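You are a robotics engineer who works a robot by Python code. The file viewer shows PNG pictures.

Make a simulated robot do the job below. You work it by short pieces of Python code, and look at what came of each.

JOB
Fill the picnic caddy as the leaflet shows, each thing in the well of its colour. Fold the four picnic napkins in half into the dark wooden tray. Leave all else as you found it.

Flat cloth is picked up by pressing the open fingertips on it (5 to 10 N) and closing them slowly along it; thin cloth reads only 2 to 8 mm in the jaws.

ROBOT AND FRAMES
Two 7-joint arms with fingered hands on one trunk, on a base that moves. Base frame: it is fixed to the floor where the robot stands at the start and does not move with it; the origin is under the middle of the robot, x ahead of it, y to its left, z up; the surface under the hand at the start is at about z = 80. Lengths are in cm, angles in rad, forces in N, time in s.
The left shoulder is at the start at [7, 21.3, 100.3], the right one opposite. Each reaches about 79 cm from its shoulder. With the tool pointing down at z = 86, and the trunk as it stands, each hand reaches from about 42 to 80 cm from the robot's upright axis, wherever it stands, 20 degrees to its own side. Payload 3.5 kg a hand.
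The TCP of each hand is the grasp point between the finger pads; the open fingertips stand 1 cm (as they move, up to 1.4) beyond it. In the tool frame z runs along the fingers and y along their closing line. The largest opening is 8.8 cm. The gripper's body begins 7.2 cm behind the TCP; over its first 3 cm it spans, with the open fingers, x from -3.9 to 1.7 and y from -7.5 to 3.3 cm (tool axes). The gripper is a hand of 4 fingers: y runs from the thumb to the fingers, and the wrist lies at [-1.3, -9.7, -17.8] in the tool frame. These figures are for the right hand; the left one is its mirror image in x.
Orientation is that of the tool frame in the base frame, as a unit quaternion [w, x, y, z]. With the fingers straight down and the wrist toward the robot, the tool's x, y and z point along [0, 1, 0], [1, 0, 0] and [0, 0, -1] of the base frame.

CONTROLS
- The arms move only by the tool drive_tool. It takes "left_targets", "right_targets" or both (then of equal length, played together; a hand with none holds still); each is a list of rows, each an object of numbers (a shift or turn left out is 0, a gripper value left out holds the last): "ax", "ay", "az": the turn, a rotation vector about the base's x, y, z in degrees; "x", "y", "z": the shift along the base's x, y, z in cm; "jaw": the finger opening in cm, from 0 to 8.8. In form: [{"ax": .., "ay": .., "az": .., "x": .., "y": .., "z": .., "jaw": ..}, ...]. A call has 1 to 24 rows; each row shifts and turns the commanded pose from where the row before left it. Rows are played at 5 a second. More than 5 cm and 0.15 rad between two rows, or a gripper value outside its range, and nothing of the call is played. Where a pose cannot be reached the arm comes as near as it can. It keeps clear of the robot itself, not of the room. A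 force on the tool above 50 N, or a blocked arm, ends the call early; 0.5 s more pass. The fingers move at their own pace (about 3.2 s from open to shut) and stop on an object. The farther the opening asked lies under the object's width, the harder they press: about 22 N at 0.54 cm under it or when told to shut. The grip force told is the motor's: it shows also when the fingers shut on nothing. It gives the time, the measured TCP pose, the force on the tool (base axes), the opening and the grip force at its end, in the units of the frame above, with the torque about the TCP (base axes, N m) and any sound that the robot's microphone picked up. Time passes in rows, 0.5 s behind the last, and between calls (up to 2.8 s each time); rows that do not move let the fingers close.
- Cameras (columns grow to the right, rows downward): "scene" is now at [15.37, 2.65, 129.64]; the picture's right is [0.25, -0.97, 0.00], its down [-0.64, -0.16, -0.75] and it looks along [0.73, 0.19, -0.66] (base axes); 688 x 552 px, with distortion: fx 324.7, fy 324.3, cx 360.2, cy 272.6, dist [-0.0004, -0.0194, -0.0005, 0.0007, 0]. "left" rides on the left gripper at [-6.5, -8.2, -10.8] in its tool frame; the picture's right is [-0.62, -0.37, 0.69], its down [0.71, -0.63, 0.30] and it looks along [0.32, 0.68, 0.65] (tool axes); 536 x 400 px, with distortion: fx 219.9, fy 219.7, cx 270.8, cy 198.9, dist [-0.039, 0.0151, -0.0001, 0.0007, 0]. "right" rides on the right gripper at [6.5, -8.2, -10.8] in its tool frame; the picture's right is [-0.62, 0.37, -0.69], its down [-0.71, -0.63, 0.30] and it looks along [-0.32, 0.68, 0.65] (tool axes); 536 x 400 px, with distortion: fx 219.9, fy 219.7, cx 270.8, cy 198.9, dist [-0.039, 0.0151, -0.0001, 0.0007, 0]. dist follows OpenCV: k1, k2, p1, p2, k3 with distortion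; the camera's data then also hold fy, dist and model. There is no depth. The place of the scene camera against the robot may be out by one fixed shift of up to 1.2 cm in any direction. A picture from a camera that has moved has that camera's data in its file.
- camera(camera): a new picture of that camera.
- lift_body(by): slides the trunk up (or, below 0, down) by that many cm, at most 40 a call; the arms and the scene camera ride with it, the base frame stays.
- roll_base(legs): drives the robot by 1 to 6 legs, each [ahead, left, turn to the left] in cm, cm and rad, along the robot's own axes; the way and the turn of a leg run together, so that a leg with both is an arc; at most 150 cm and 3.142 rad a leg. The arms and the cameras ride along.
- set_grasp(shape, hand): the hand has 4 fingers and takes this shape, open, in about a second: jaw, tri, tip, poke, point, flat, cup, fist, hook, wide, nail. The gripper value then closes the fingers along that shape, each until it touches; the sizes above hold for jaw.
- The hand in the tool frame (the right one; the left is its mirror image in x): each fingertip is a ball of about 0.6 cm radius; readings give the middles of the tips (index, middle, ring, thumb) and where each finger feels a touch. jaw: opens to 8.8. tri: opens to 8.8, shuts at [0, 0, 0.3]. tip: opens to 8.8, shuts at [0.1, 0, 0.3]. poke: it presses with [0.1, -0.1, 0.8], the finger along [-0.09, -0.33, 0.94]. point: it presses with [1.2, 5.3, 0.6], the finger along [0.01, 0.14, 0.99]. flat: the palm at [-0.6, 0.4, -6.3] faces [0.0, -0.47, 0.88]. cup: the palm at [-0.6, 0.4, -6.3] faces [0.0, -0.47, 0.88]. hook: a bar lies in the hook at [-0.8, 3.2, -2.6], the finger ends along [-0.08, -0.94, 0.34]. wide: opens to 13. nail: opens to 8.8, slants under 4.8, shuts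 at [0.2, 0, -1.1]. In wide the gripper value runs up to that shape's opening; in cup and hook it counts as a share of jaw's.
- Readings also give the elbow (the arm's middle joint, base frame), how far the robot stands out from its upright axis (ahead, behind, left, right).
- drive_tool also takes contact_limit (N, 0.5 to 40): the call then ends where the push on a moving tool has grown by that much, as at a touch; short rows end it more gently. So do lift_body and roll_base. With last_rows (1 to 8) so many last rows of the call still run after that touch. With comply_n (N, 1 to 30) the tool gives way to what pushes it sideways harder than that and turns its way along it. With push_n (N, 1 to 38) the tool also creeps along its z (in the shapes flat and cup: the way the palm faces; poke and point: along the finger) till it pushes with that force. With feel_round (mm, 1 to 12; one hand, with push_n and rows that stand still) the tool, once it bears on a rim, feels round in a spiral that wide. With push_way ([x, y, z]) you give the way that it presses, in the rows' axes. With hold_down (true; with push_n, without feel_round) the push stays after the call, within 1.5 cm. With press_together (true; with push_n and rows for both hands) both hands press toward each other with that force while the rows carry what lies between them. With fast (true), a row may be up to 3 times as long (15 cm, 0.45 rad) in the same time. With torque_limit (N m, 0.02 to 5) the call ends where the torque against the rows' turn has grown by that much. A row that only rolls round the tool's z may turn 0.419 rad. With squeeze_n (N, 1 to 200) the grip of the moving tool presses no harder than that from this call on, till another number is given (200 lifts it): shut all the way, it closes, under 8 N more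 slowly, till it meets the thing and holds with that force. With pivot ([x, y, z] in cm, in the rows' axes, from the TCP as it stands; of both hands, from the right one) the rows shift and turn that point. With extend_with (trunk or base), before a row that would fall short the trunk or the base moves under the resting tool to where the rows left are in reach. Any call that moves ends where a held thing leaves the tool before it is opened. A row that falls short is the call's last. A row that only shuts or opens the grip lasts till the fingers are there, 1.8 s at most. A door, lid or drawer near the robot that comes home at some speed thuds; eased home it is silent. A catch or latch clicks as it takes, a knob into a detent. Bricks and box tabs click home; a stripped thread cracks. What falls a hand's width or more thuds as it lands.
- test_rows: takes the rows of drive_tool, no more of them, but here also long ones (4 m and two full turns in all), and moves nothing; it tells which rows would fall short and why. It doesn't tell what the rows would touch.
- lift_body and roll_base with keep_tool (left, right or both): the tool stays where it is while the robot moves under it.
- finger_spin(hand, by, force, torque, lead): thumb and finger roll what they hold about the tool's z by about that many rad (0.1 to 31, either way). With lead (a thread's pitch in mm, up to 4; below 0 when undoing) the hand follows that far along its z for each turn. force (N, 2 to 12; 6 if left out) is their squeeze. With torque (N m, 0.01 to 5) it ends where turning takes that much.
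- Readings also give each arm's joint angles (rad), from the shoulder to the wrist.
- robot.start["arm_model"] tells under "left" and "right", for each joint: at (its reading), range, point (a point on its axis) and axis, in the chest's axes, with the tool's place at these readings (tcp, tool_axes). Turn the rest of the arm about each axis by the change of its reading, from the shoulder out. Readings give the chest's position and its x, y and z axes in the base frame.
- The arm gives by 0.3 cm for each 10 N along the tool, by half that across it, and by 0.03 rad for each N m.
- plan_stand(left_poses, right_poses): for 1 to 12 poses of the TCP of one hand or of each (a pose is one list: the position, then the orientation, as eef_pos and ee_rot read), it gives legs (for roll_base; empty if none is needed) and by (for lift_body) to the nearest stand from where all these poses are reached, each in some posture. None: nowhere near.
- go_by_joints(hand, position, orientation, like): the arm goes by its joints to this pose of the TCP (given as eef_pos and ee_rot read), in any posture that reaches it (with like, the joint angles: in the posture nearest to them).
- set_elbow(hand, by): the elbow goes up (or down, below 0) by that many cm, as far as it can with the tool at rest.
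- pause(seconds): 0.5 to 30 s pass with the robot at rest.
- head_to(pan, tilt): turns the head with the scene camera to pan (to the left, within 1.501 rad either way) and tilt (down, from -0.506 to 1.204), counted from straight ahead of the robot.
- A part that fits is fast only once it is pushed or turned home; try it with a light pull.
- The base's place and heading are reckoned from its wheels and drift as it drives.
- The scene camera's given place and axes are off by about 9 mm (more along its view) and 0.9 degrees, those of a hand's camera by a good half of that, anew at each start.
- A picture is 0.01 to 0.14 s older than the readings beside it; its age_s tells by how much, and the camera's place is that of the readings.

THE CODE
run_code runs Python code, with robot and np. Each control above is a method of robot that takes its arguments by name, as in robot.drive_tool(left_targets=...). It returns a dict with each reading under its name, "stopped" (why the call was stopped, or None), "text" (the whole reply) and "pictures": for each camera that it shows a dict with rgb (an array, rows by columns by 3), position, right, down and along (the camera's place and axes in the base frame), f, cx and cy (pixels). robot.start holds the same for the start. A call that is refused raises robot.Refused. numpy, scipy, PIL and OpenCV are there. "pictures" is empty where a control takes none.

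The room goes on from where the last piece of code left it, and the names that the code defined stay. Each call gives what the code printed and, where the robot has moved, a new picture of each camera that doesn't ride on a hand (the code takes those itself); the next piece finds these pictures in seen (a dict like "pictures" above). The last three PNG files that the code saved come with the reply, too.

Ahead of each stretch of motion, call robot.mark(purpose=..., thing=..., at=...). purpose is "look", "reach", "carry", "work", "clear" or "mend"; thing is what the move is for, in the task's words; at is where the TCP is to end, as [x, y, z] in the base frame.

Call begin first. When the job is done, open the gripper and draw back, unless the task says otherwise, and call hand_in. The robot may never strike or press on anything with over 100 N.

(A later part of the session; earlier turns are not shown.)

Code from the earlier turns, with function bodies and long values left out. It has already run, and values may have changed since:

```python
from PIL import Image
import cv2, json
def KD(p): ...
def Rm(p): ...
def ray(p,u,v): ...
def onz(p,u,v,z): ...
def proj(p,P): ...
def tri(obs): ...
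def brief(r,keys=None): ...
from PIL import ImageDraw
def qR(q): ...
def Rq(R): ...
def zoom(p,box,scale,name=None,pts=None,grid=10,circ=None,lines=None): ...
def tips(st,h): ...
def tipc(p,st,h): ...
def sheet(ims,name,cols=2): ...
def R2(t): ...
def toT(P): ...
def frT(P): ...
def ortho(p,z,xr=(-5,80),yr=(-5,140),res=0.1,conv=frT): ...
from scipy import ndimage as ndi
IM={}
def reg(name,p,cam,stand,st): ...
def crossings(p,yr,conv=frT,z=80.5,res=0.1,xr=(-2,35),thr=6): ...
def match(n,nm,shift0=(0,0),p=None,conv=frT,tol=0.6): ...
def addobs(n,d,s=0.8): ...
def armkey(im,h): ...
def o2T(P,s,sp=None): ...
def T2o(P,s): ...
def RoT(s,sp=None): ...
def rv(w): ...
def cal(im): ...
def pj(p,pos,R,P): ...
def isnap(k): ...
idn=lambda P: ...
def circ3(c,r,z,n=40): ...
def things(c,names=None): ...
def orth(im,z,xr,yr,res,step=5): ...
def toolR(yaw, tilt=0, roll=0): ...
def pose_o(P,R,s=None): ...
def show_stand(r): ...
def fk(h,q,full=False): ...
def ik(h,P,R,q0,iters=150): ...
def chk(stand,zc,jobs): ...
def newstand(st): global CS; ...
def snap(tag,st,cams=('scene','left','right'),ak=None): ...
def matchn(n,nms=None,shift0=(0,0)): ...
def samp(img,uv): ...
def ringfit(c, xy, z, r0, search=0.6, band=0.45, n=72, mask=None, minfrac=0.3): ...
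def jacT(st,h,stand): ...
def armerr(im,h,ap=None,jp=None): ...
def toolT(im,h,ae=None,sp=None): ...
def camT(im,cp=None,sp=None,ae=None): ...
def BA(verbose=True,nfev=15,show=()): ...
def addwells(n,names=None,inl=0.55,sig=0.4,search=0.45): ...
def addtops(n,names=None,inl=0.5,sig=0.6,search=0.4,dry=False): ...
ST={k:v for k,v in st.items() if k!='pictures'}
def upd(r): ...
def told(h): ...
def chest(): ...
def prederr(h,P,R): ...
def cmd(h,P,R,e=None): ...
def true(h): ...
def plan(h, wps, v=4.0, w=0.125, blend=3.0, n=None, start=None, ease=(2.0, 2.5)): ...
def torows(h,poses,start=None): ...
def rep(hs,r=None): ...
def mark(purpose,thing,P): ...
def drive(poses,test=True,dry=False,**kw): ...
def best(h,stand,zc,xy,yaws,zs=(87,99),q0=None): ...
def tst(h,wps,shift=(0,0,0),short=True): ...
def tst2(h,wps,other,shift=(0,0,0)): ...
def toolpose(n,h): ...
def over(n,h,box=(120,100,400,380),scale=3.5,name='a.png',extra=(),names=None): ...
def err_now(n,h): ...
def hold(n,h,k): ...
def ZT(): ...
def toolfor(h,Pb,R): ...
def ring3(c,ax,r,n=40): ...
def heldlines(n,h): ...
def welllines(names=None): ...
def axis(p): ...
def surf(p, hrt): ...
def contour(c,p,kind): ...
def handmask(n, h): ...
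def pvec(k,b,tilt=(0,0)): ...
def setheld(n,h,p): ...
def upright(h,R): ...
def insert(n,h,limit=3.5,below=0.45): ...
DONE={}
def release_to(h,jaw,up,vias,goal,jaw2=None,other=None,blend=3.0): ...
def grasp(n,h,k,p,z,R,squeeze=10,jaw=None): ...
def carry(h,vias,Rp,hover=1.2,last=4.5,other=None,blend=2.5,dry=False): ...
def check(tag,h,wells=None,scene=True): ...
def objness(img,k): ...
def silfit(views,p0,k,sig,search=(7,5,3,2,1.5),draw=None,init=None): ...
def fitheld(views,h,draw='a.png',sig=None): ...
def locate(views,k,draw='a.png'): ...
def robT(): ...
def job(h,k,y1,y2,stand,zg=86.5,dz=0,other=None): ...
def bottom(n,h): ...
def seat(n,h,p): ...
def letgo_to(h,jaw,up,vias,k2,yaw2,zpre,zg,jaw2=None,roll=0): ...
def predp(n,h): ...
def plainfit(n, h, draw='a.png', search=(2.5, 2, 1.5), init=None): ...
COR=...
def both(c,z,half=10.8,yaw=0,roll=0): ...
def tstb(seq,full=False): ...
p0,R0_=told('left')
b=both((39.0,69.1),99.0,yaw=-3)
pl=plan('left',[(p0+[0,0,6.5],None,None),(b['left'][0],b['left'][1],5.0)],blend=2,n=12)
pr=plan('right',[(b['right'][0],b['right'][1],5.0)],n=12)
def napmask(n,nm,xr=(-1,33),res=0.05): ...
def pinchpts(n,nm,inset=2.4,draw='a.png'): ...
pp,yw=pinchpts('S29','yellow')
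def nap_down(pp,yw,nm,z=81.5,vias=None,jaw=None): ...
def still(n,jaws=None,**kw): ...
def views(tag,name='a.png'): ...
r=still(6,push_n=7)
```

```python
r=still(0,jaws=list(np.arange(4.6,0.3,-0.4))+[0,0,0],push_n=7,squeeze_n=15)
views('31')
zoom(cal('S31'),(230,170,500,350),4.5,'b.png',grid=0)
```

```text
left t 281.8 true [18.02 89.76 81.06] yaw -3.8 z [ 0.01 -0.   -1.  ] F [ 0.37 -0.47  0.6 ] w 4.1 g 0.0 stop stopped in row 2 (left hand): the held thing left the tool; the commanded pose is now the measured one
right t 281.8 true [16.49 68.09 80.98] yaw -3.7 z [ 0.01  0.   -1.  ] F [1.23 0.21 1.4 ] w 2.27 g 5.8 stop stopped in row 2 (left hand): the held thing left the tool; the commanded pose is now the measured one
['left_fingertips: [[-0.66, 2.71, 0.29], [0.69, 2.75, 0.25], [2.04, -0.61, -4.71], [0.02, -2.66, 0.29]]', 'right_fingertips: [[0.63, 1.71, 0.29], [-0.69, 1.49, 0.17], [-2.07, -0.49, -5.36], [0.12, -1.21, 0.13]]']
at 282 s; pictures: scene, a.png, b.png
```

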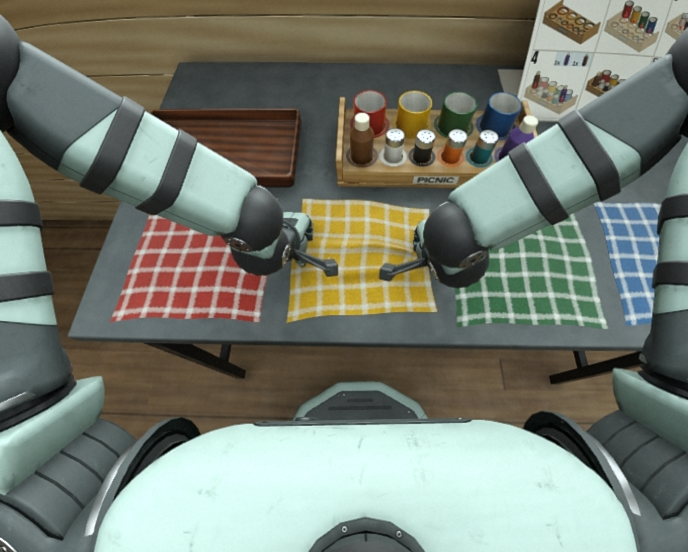

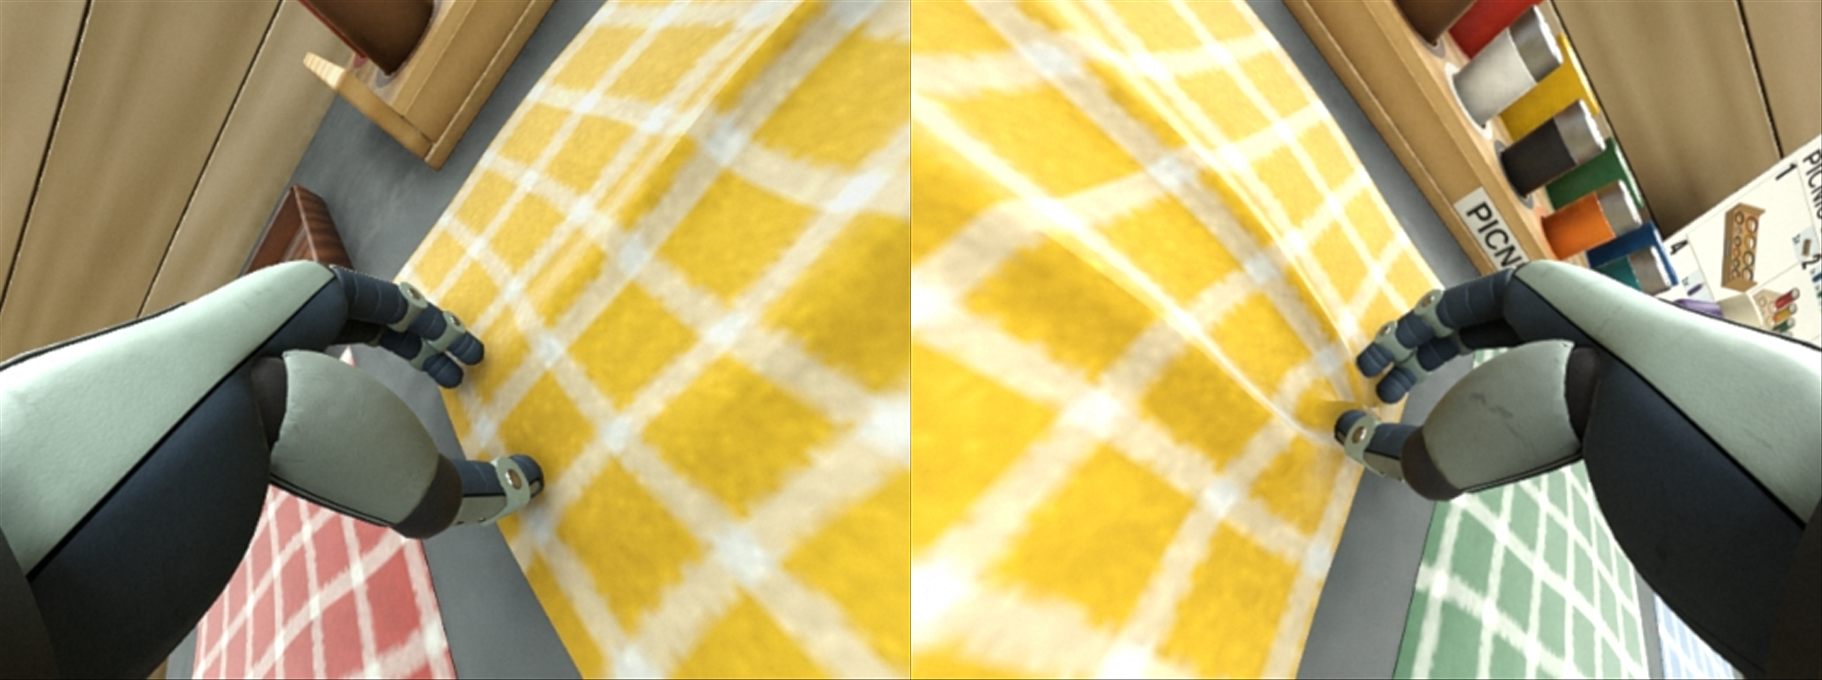

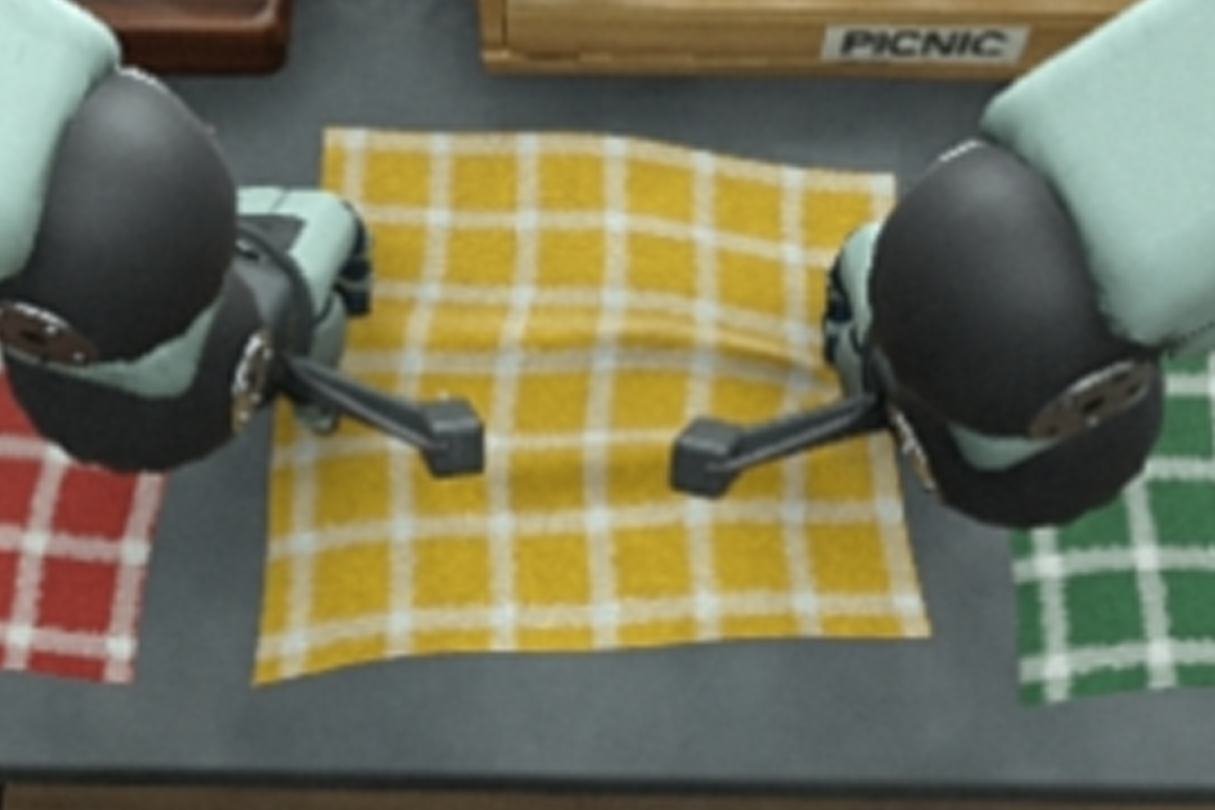

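```python
r=still(0,jaws=[None]*5+[0]*9,push_n=7,squeeze_n=15)
views('32')
zoom(cal('S32'),(230,170,500,350),4.5,'b.png',grid=0)
```

```text
left t 286.6 true [17.99 89.66 80.72] yaw -3.8 z [ 0.01 -0.   -1.  ] F [-0.25 -0.33  6.9 ] w 0.22 g 15.5 stop None
right t 286.6 true [16.51 68.08 81.07] yaw -3.8 z [ 0.01  0.01 -1.  ] F [ 0.82 -1.52  7.1 ] w 0.22 g 14.7 stop None
['left_fingertips: [[-0.55, -0.65, -0.02], [0.74, 0.56, 0.04], [2.11, -0.34, -5.53], [0.18, -0.07, -0.08]]', 'right_fingertips: [[0.78, 0.77, 0.41], [-0.8, 0.08, -0.11], [-2.11, -0.39, -5.52], [0.07, -0.03, -0.01]]']
at 287 s; pictures: scene, a.png, b.png
```

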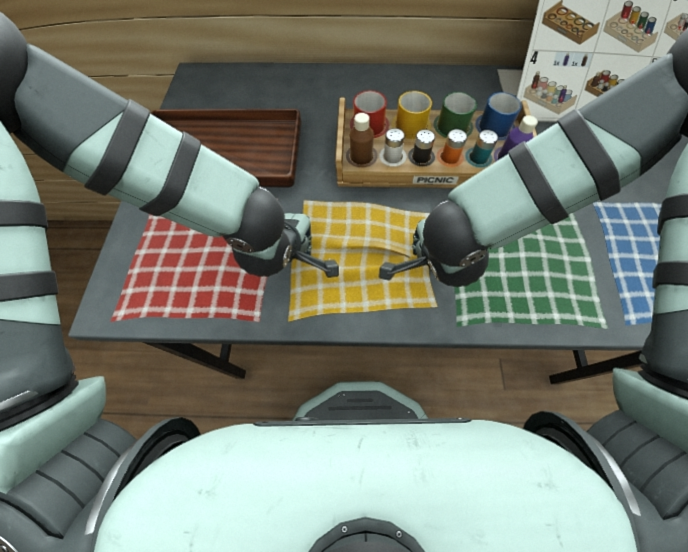

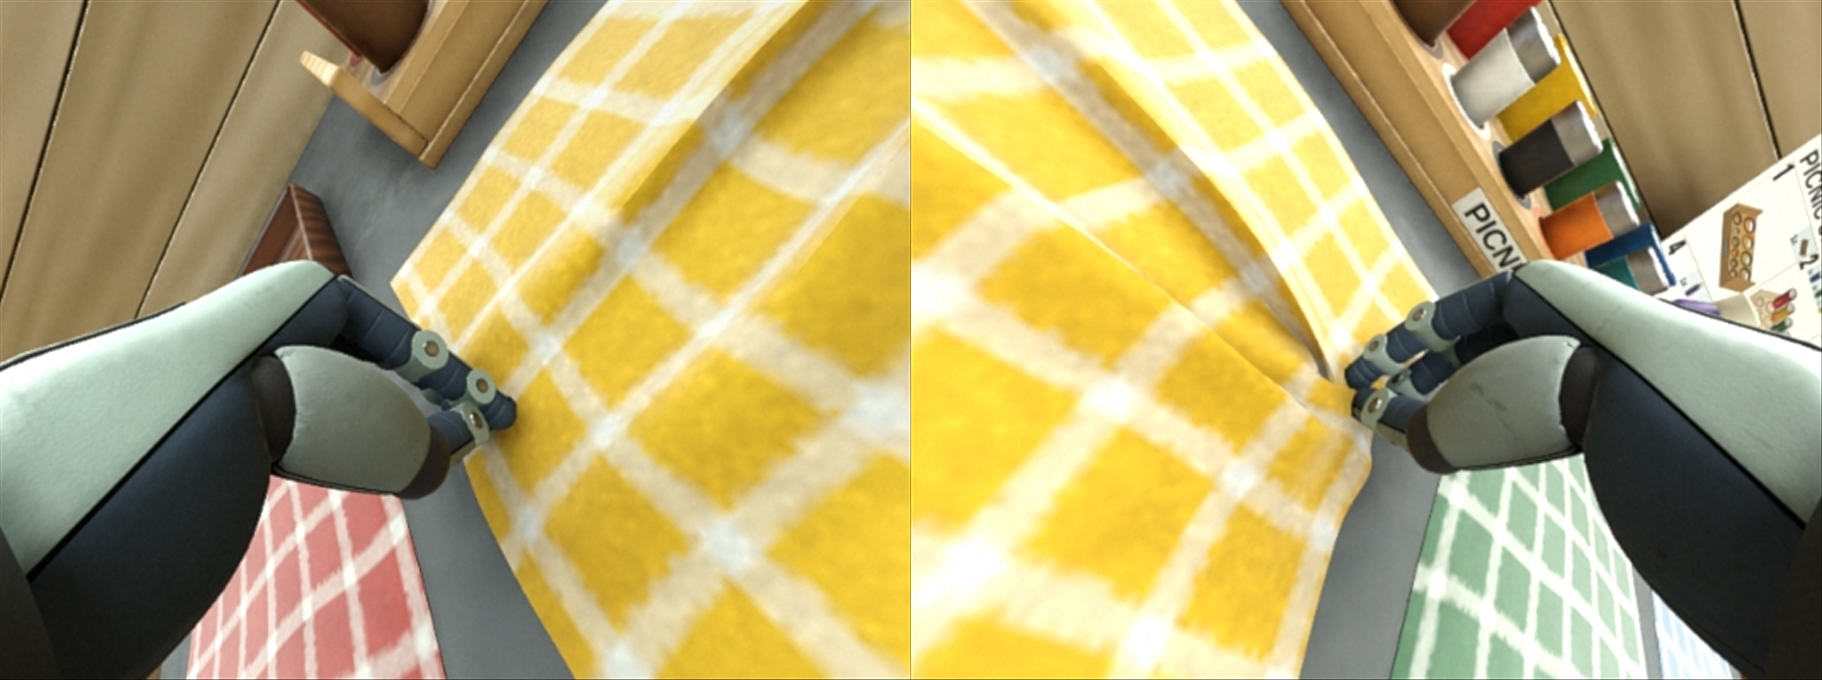

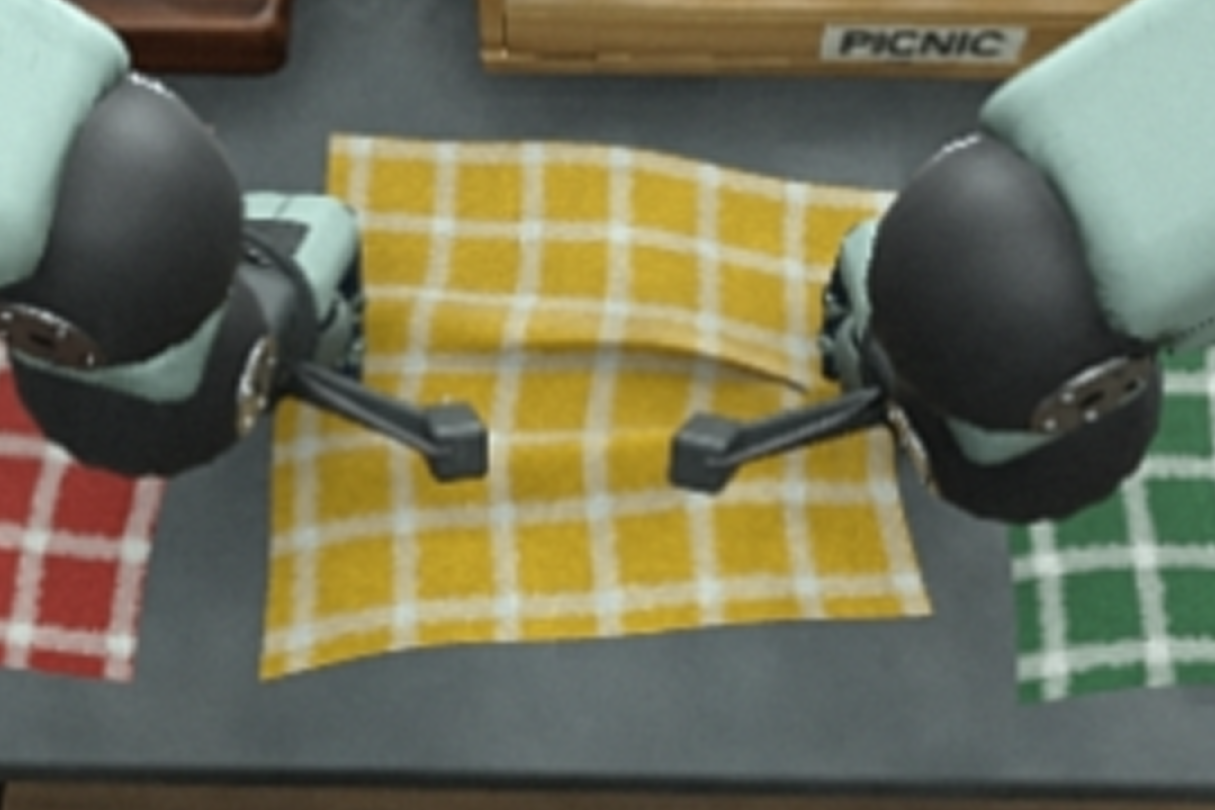

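```python
mark('mend','yellow napkin',told('left')[0]+[0,0,2])
P,R_=told('left');Pr,Rr_=told('right')
r=drive({'left':[(P+[0,0,0.7],R_,None),(P+[0,0,1.5],R_,None),(P+[0,0,2],R_,None)],'right':[(Pr+[0,0,0.3],Rr_,None)]})
print(ST['left_fingertips'],ST['right_fingertips'])
views('33')
sheet([zoom(cal('L33'),(200,150,380,330),5,grid=0),zoom(cal('R33'),(170,150,350,330),5,grid=0)],'b.png')
```

```text
['stopped in row 3 (left hand): the held thing left the tool; the commanded pose is now the measured one']
left t 288.0 true [17.95 89.75 82.39] yaw -3.8 z [ 0.01 -0.   -1.  ] F [ 0.19 -0.23  0.  ] w 0.32 g 15.4 stop stopped in row 3 (left hand): the held thing left the tool; the commanded pose is now the measured one
right t 288.0 true [16.48 68.05 81.21] yaw -3.7 z [ 0.01  0.01 -1.  ] F [ 0.7  -0.08  0.5 ] w 0.14 g 14.5 stop stopped in row 3 (left hand): the held thing left the tool; the commanded pose is now the measured one
[[-0.63, -0.29, 0.18], [0.88, 0.78, 0.08], [2.11, -0.34, -5.53], [0.22, 0.09, -0.2]] [[0.71, 0.41, 0.23], [-0.92, 0.11, 0.0], [-2.11, -0.39, -5.52], [-0.09, 0.41, -0.17]]
at 288 s; pictures: scene, a.png, b.png
```

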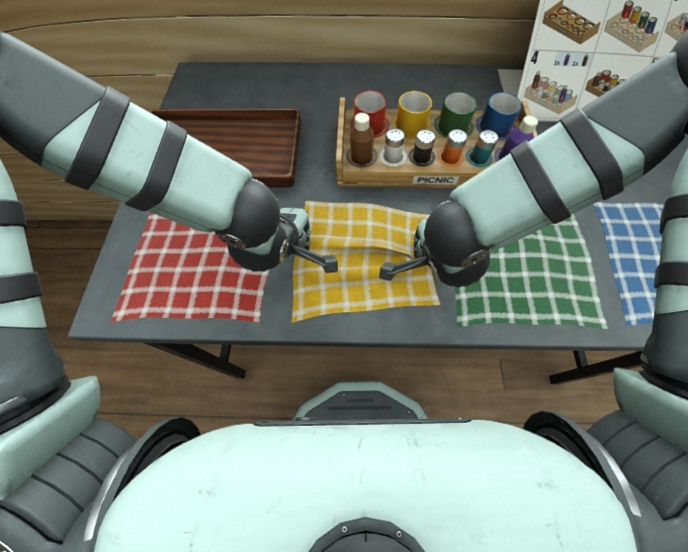

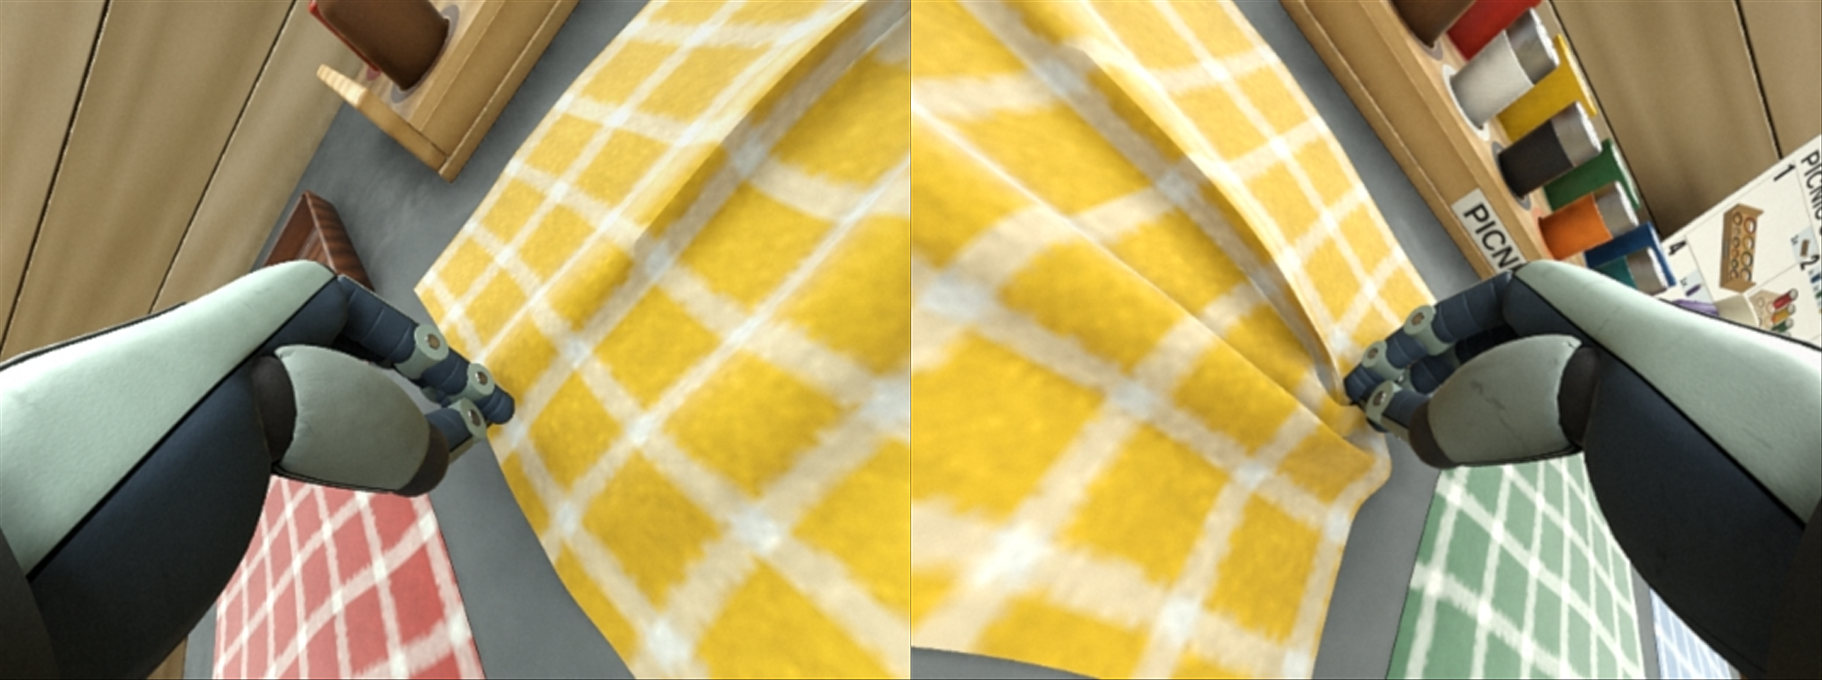

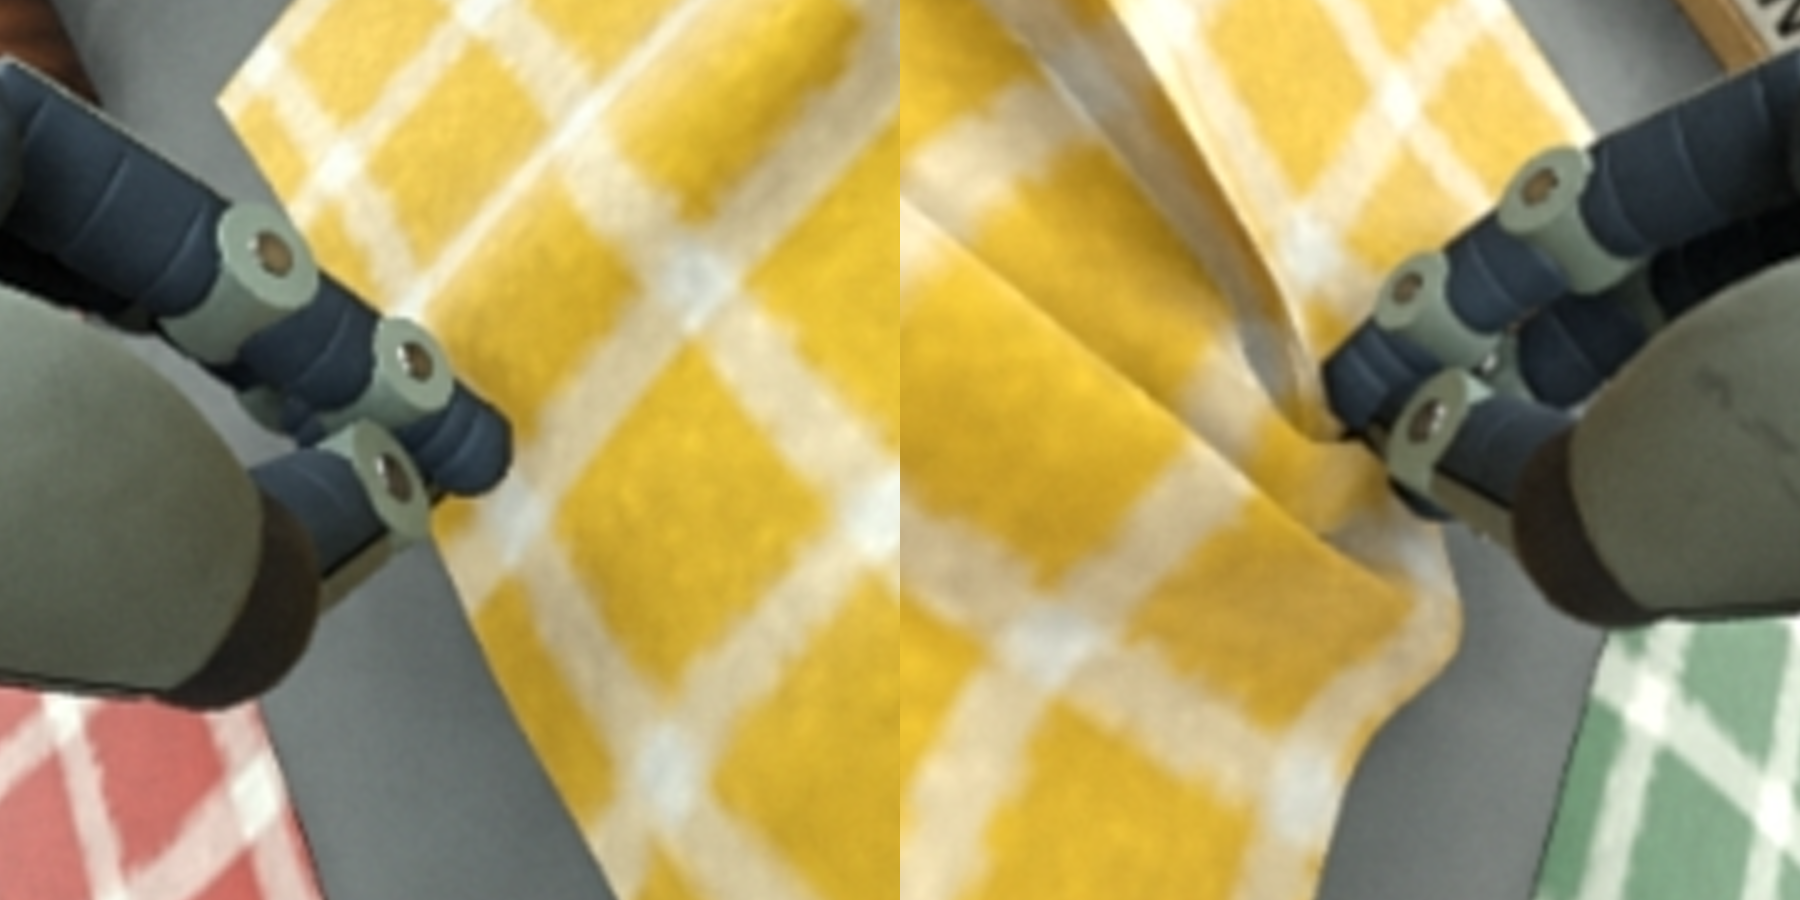

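```python
sheet([orth(n,80.1,(0,34),(62,96),0.04,step=2) for n in('L33','S33')],'a.png')
for n in('L30','L31','L32'):
    s=IM[n]['st']
    for h in('left','right'):
        R_=qR(s[h+'_ee_rot']);print(n,h,R_.T@s[h+'_contact_force'],R_.T@s[h+'_ft_torque'],s[h+'_eef_pos'][2])
for h in('left','right'):
    s=IM['L29']['st'];R_=qR(s[h+'_ee_rot']);print('free',h,R_.T@s[h+'_contact_force'],R_.T@s[h+'_ft_torque'],s[h+'_fingertips'])
    s=IM['L33']['st'];R_=qR(s[h+'_ee_rot']);print('33',h,R_.T@s[h+'_contact_force'],R_.T@s[h+'_ft_torque'])
```

```text
L30 left [-0.75 -0.53 -6.81] [-0.16  0.04  0.01] 81.21
L30 right [-0.93 -0.25 -8.51] [-0.02 -0.05  0.02] 81.07
L31 left [-0.44  0.41 -0.6 ] [ 0.01  0.03 -0.03] 81.26
L31 right [ 0.31  1.23 -1.38] [-0.01  0.01 -0.01] 81.05
L32 left [-0.3  -0.12 -6.9 ] [-0.    0.01 -0.03] 80.92
L32 right [-1.39  1.03 -7.1 ] [0.01 0.03 0.01] 81.14
free left [-0.02  0.28 -0.1 ] [ 0.02 -0.03 -0.  ] [[-0.68, 3.15, 0.36], [0.68, 3.05, 0.35], [2.12, -0.59, -4.56], [0.07, -3.25, 0.13]]
33 left [-0.22  0.2   0.  ] [0. 0. 0.]
free right [0.04 0.5  0.2 ] [ 0.04  0.   -0.02] [[0.63, 3.11, 0.3], [-0.74, 3.11, 0.31], [-2.07, -0.64, -4.72], [-0.01, -3.11, 0.29]]
33 right [-0.03  0.71 -0.49] [-0.    0.01 -0.02]
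at 288 s; pictures: a.png
```

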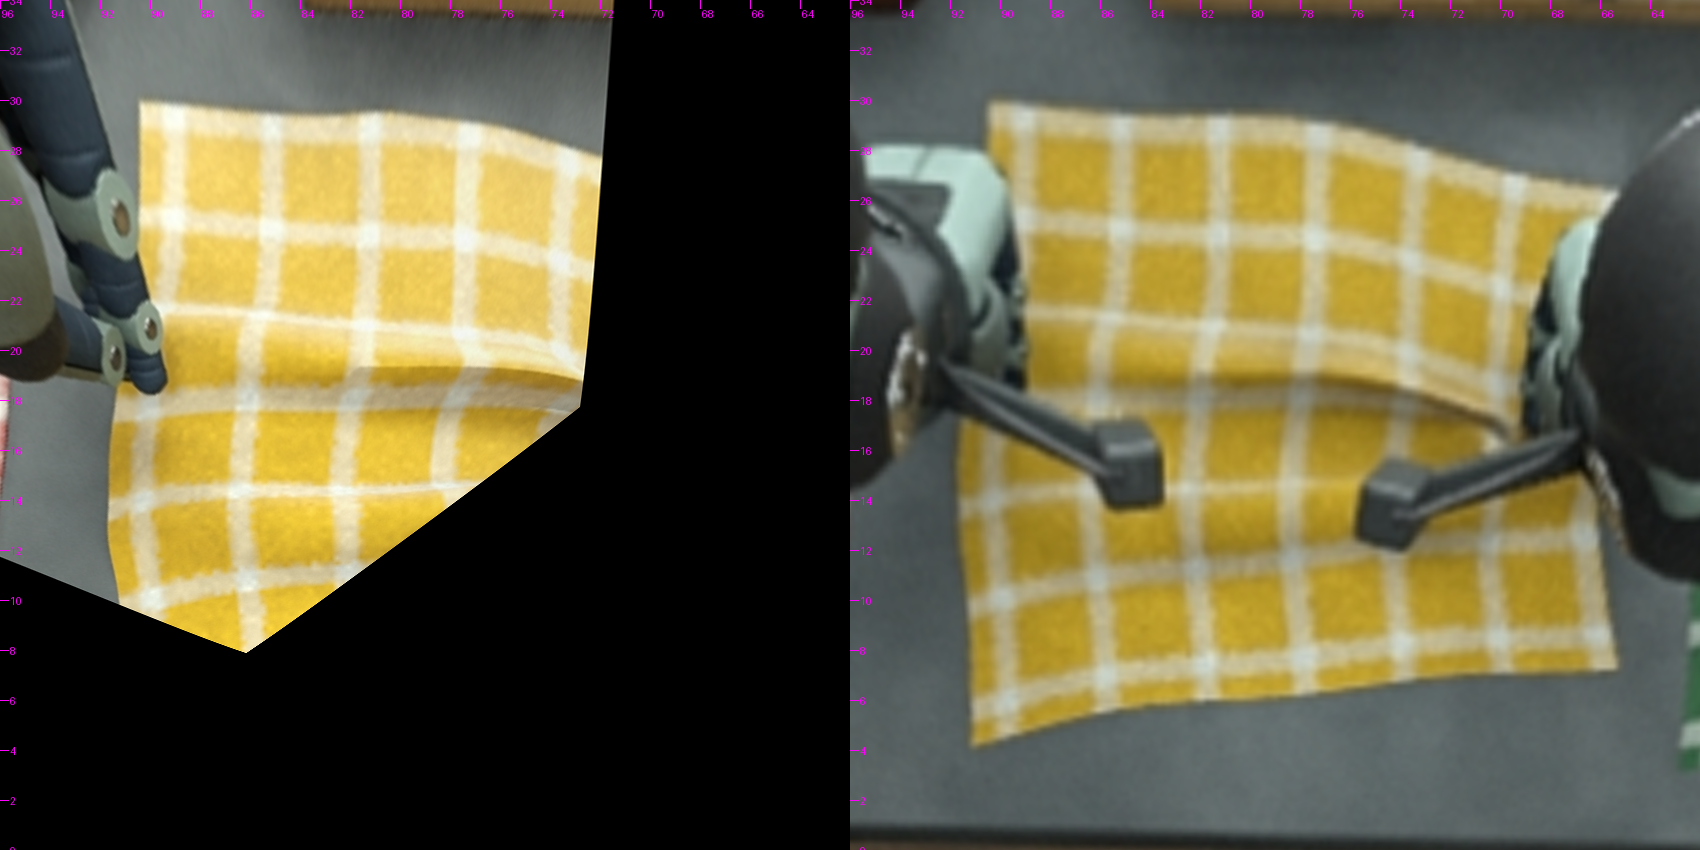

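```python
def level(h):
    T=np.array(ST[h+'_fingertips']);zf=T[:2,2].max()*0.7+T[:2,2].min()*0.3;yf=T[:2,1].mean()
    return np.degrees(np.arctan2(T[3,2]-zf,yf-T[3,1]))   # roll about tool x that levels thumb and fingers
def cop(h):
    R_=qR(ST[h+'_ee_rot']);F=R_.T@ST[h+'_contact_force'];M=R_.T@ST[h+'_ft_torque'];return round(float(F[2]),1),round(float(100*M[0]/min(F[2],-0.5)),2)
def one(h,jaws,**kw):
    rows=[dict(x=0.,jaw=float(j)) if j is not None else {'x':0.} for j in jaws]
    r=upd(robot.drive_tool(**{h+'_targets':rows},**kw));rep([h]);print(ST[h+'_fingertips'],cop(h),[l for l in r['text'].split('\n') if any(s in l.lower() for s in('touch','sound'))]);return r
mark('mend','yellow napkin',[17.35,88.4,81])
upd(robot.set_grasp(shape='jaw',hand='left'));print(ST['left_fingertips'])
g=cmd('left',[17.35,88.4,81.7],toolR(-3))
ps=plan('left',[(g[0],g[1],5.5)],n=4)+[(g[0],g[1],5.5)]*2
drive({'left':ps});print(ST['left_fingertips'],level('left'))
lv=level('left');print(toolR(-3,0,lv)@np.array(ST['left_fingertips']).T)
```

```text
[[-0.72, 4.74, 0.26], [0.89, 4.64, 0.58], [2.32, 4.14, 0.27], [0.08, -4.87, 0.23]]
left t 290.6 true [17.37 88.37 81.68] yaw -3.3 z [ 0.01 -0.   -1.  ] F [0.23 0.19 0.3 ] w 5.54 g 0.1 stop None
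[[-0.43, 3.4, 0.37], [0.84, 3.39, 0.31], [2.3, 3.41, -0.03], [0.0, -3.4, 0.21]] -1.197176840449337
[[ 3.38  3.44  3.52 -3.39]
 [-0.61  0.66  2.12  0.18]
 [-0.3  -0.24  0.1  -0.28]]
at 291 s; pictures: scene
```

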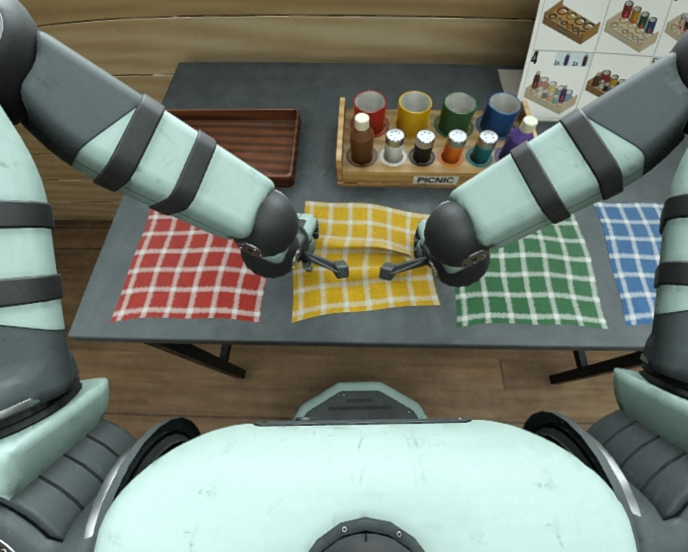

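```python
g=cmd('left',[17.35,88.4,81.2],toolR(-3,0,lv))
r=drive({'left':[(g[0],g[1],None)]*6},push_n=8);print(cop('left'),ST['left_fingertips'])
if abs(cop('left')[1])<1.8:
    mark('work','yellow napkin',[17.35,88.4,81])
    r=one('left',[None]+[0]*11,push_n=8,squeeze_n=12)
views('34')
sheet([zoom(cal('L34'),(200,150,380,330),5,grid=0),zoom(cal('R34'),(170,150,350,330),5,grid=0)],'b.png')
```

```text
left t 292.0 true [17.36 88.38 81.04] yaw -2.9 z [ 0.01 -0.   -1.  ] F [-0.06  0.08  6.7 ] w 5.51 g 0.3 stop None
(-6.7, -0.06) [[-0.43, 3.4, 0.37], [0.94, 3.32, 0.23], [2.3, 3.41, -0.03], [0.0, -3.4, 0.21]]
left t 297.1 true [17.41 88.36 80.95] yaw -2.9 z [ 0.02 -0.   -1.  ] F [-0.39  0.33  8.7 ] w 0.29 g 11.8 stop None
[[-0.8, 0.03, 0.31], [0.92, 0.76, 0.18], [2.25, -0.07, 0.08], [0.01, -0.9, 0.05]] (-8.7, -0.25) []
at 297 s; pictures: scene, a.png, b.png
```

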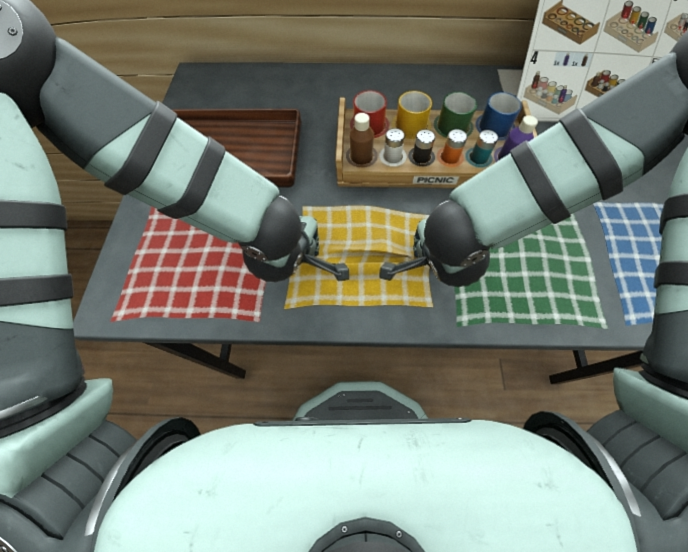

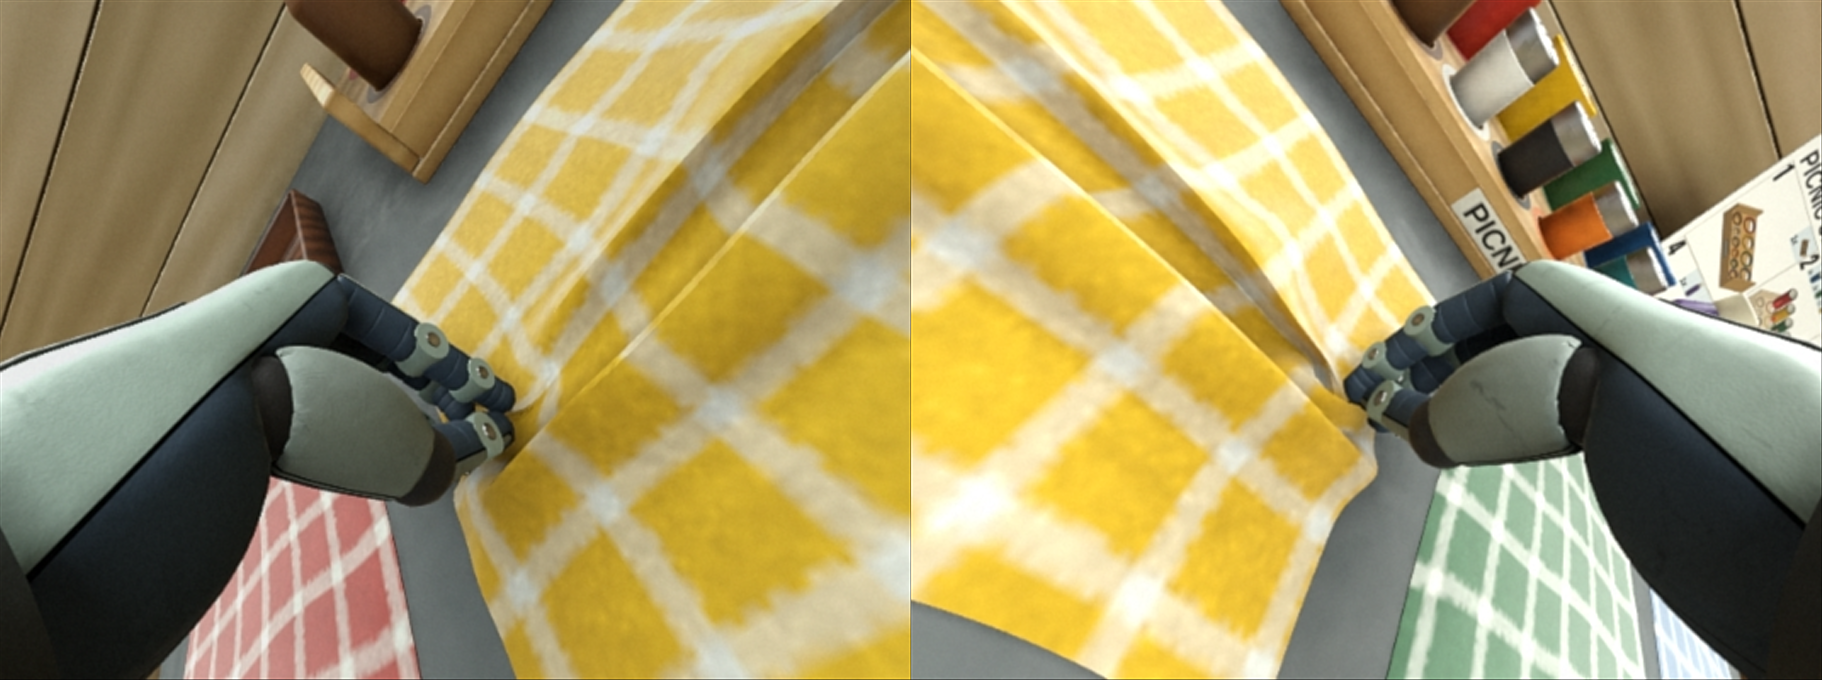

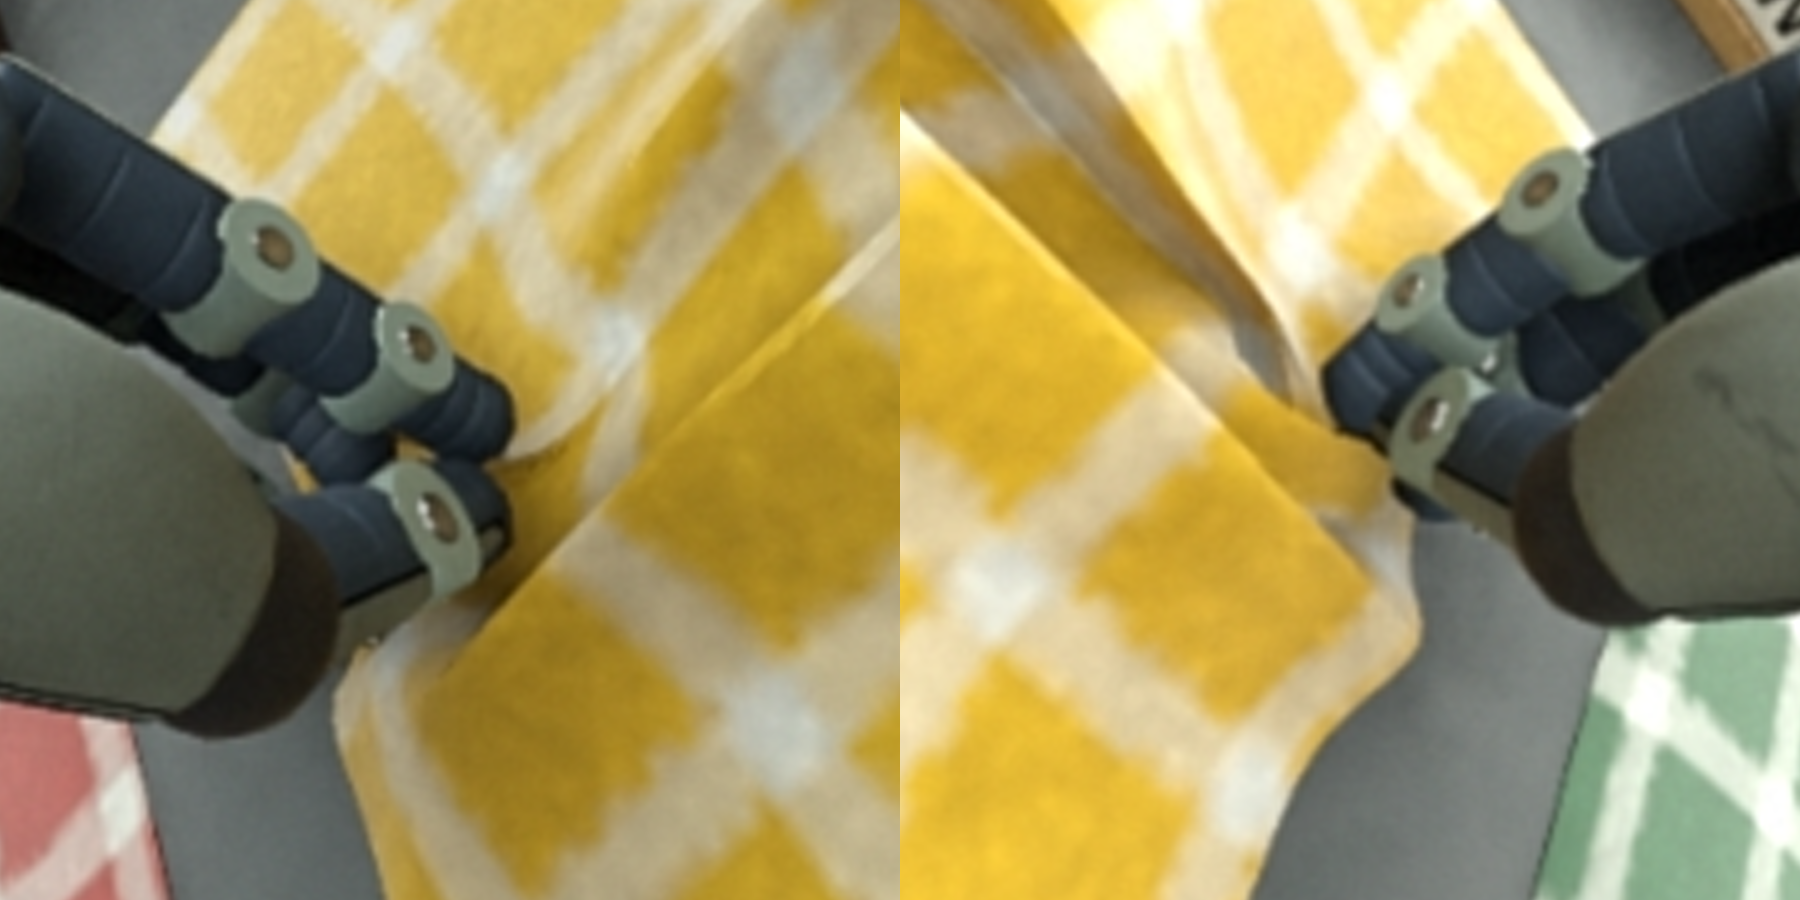

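```python
def lift(dz,v=2.0,**kw):
    d={h:plan(h,[(told(h)[0]+[0,0,dz],None,None)],v=v) for h in('left','right')};return drive(d,**kw)
mark('work','yellow napkin',told('left')[0]+[0,0,15])
r=lift(4.5,v=1.2)
views('35');zoom(cal('S35'),(230,150,500,350),4.5,'b.png',grid=0)
```

```text
left t 298.8 true [17.29 88.34 85.1 ] yaw -3.0 z [ 0.01 -0.   -1.  ] F [0.5  0.01 0.2 ] w 0.07 g 11.8 stop None
right t 298.8 true [16.46 68.07 85.63] yaw -3.8 z [ 0.01  0.01 -1.  ] F [ 0.41 -0.19 -0.4 ] w 0.32 g 0.1 stop None
at 299 s; pictures: scene, a.png, b.png
```

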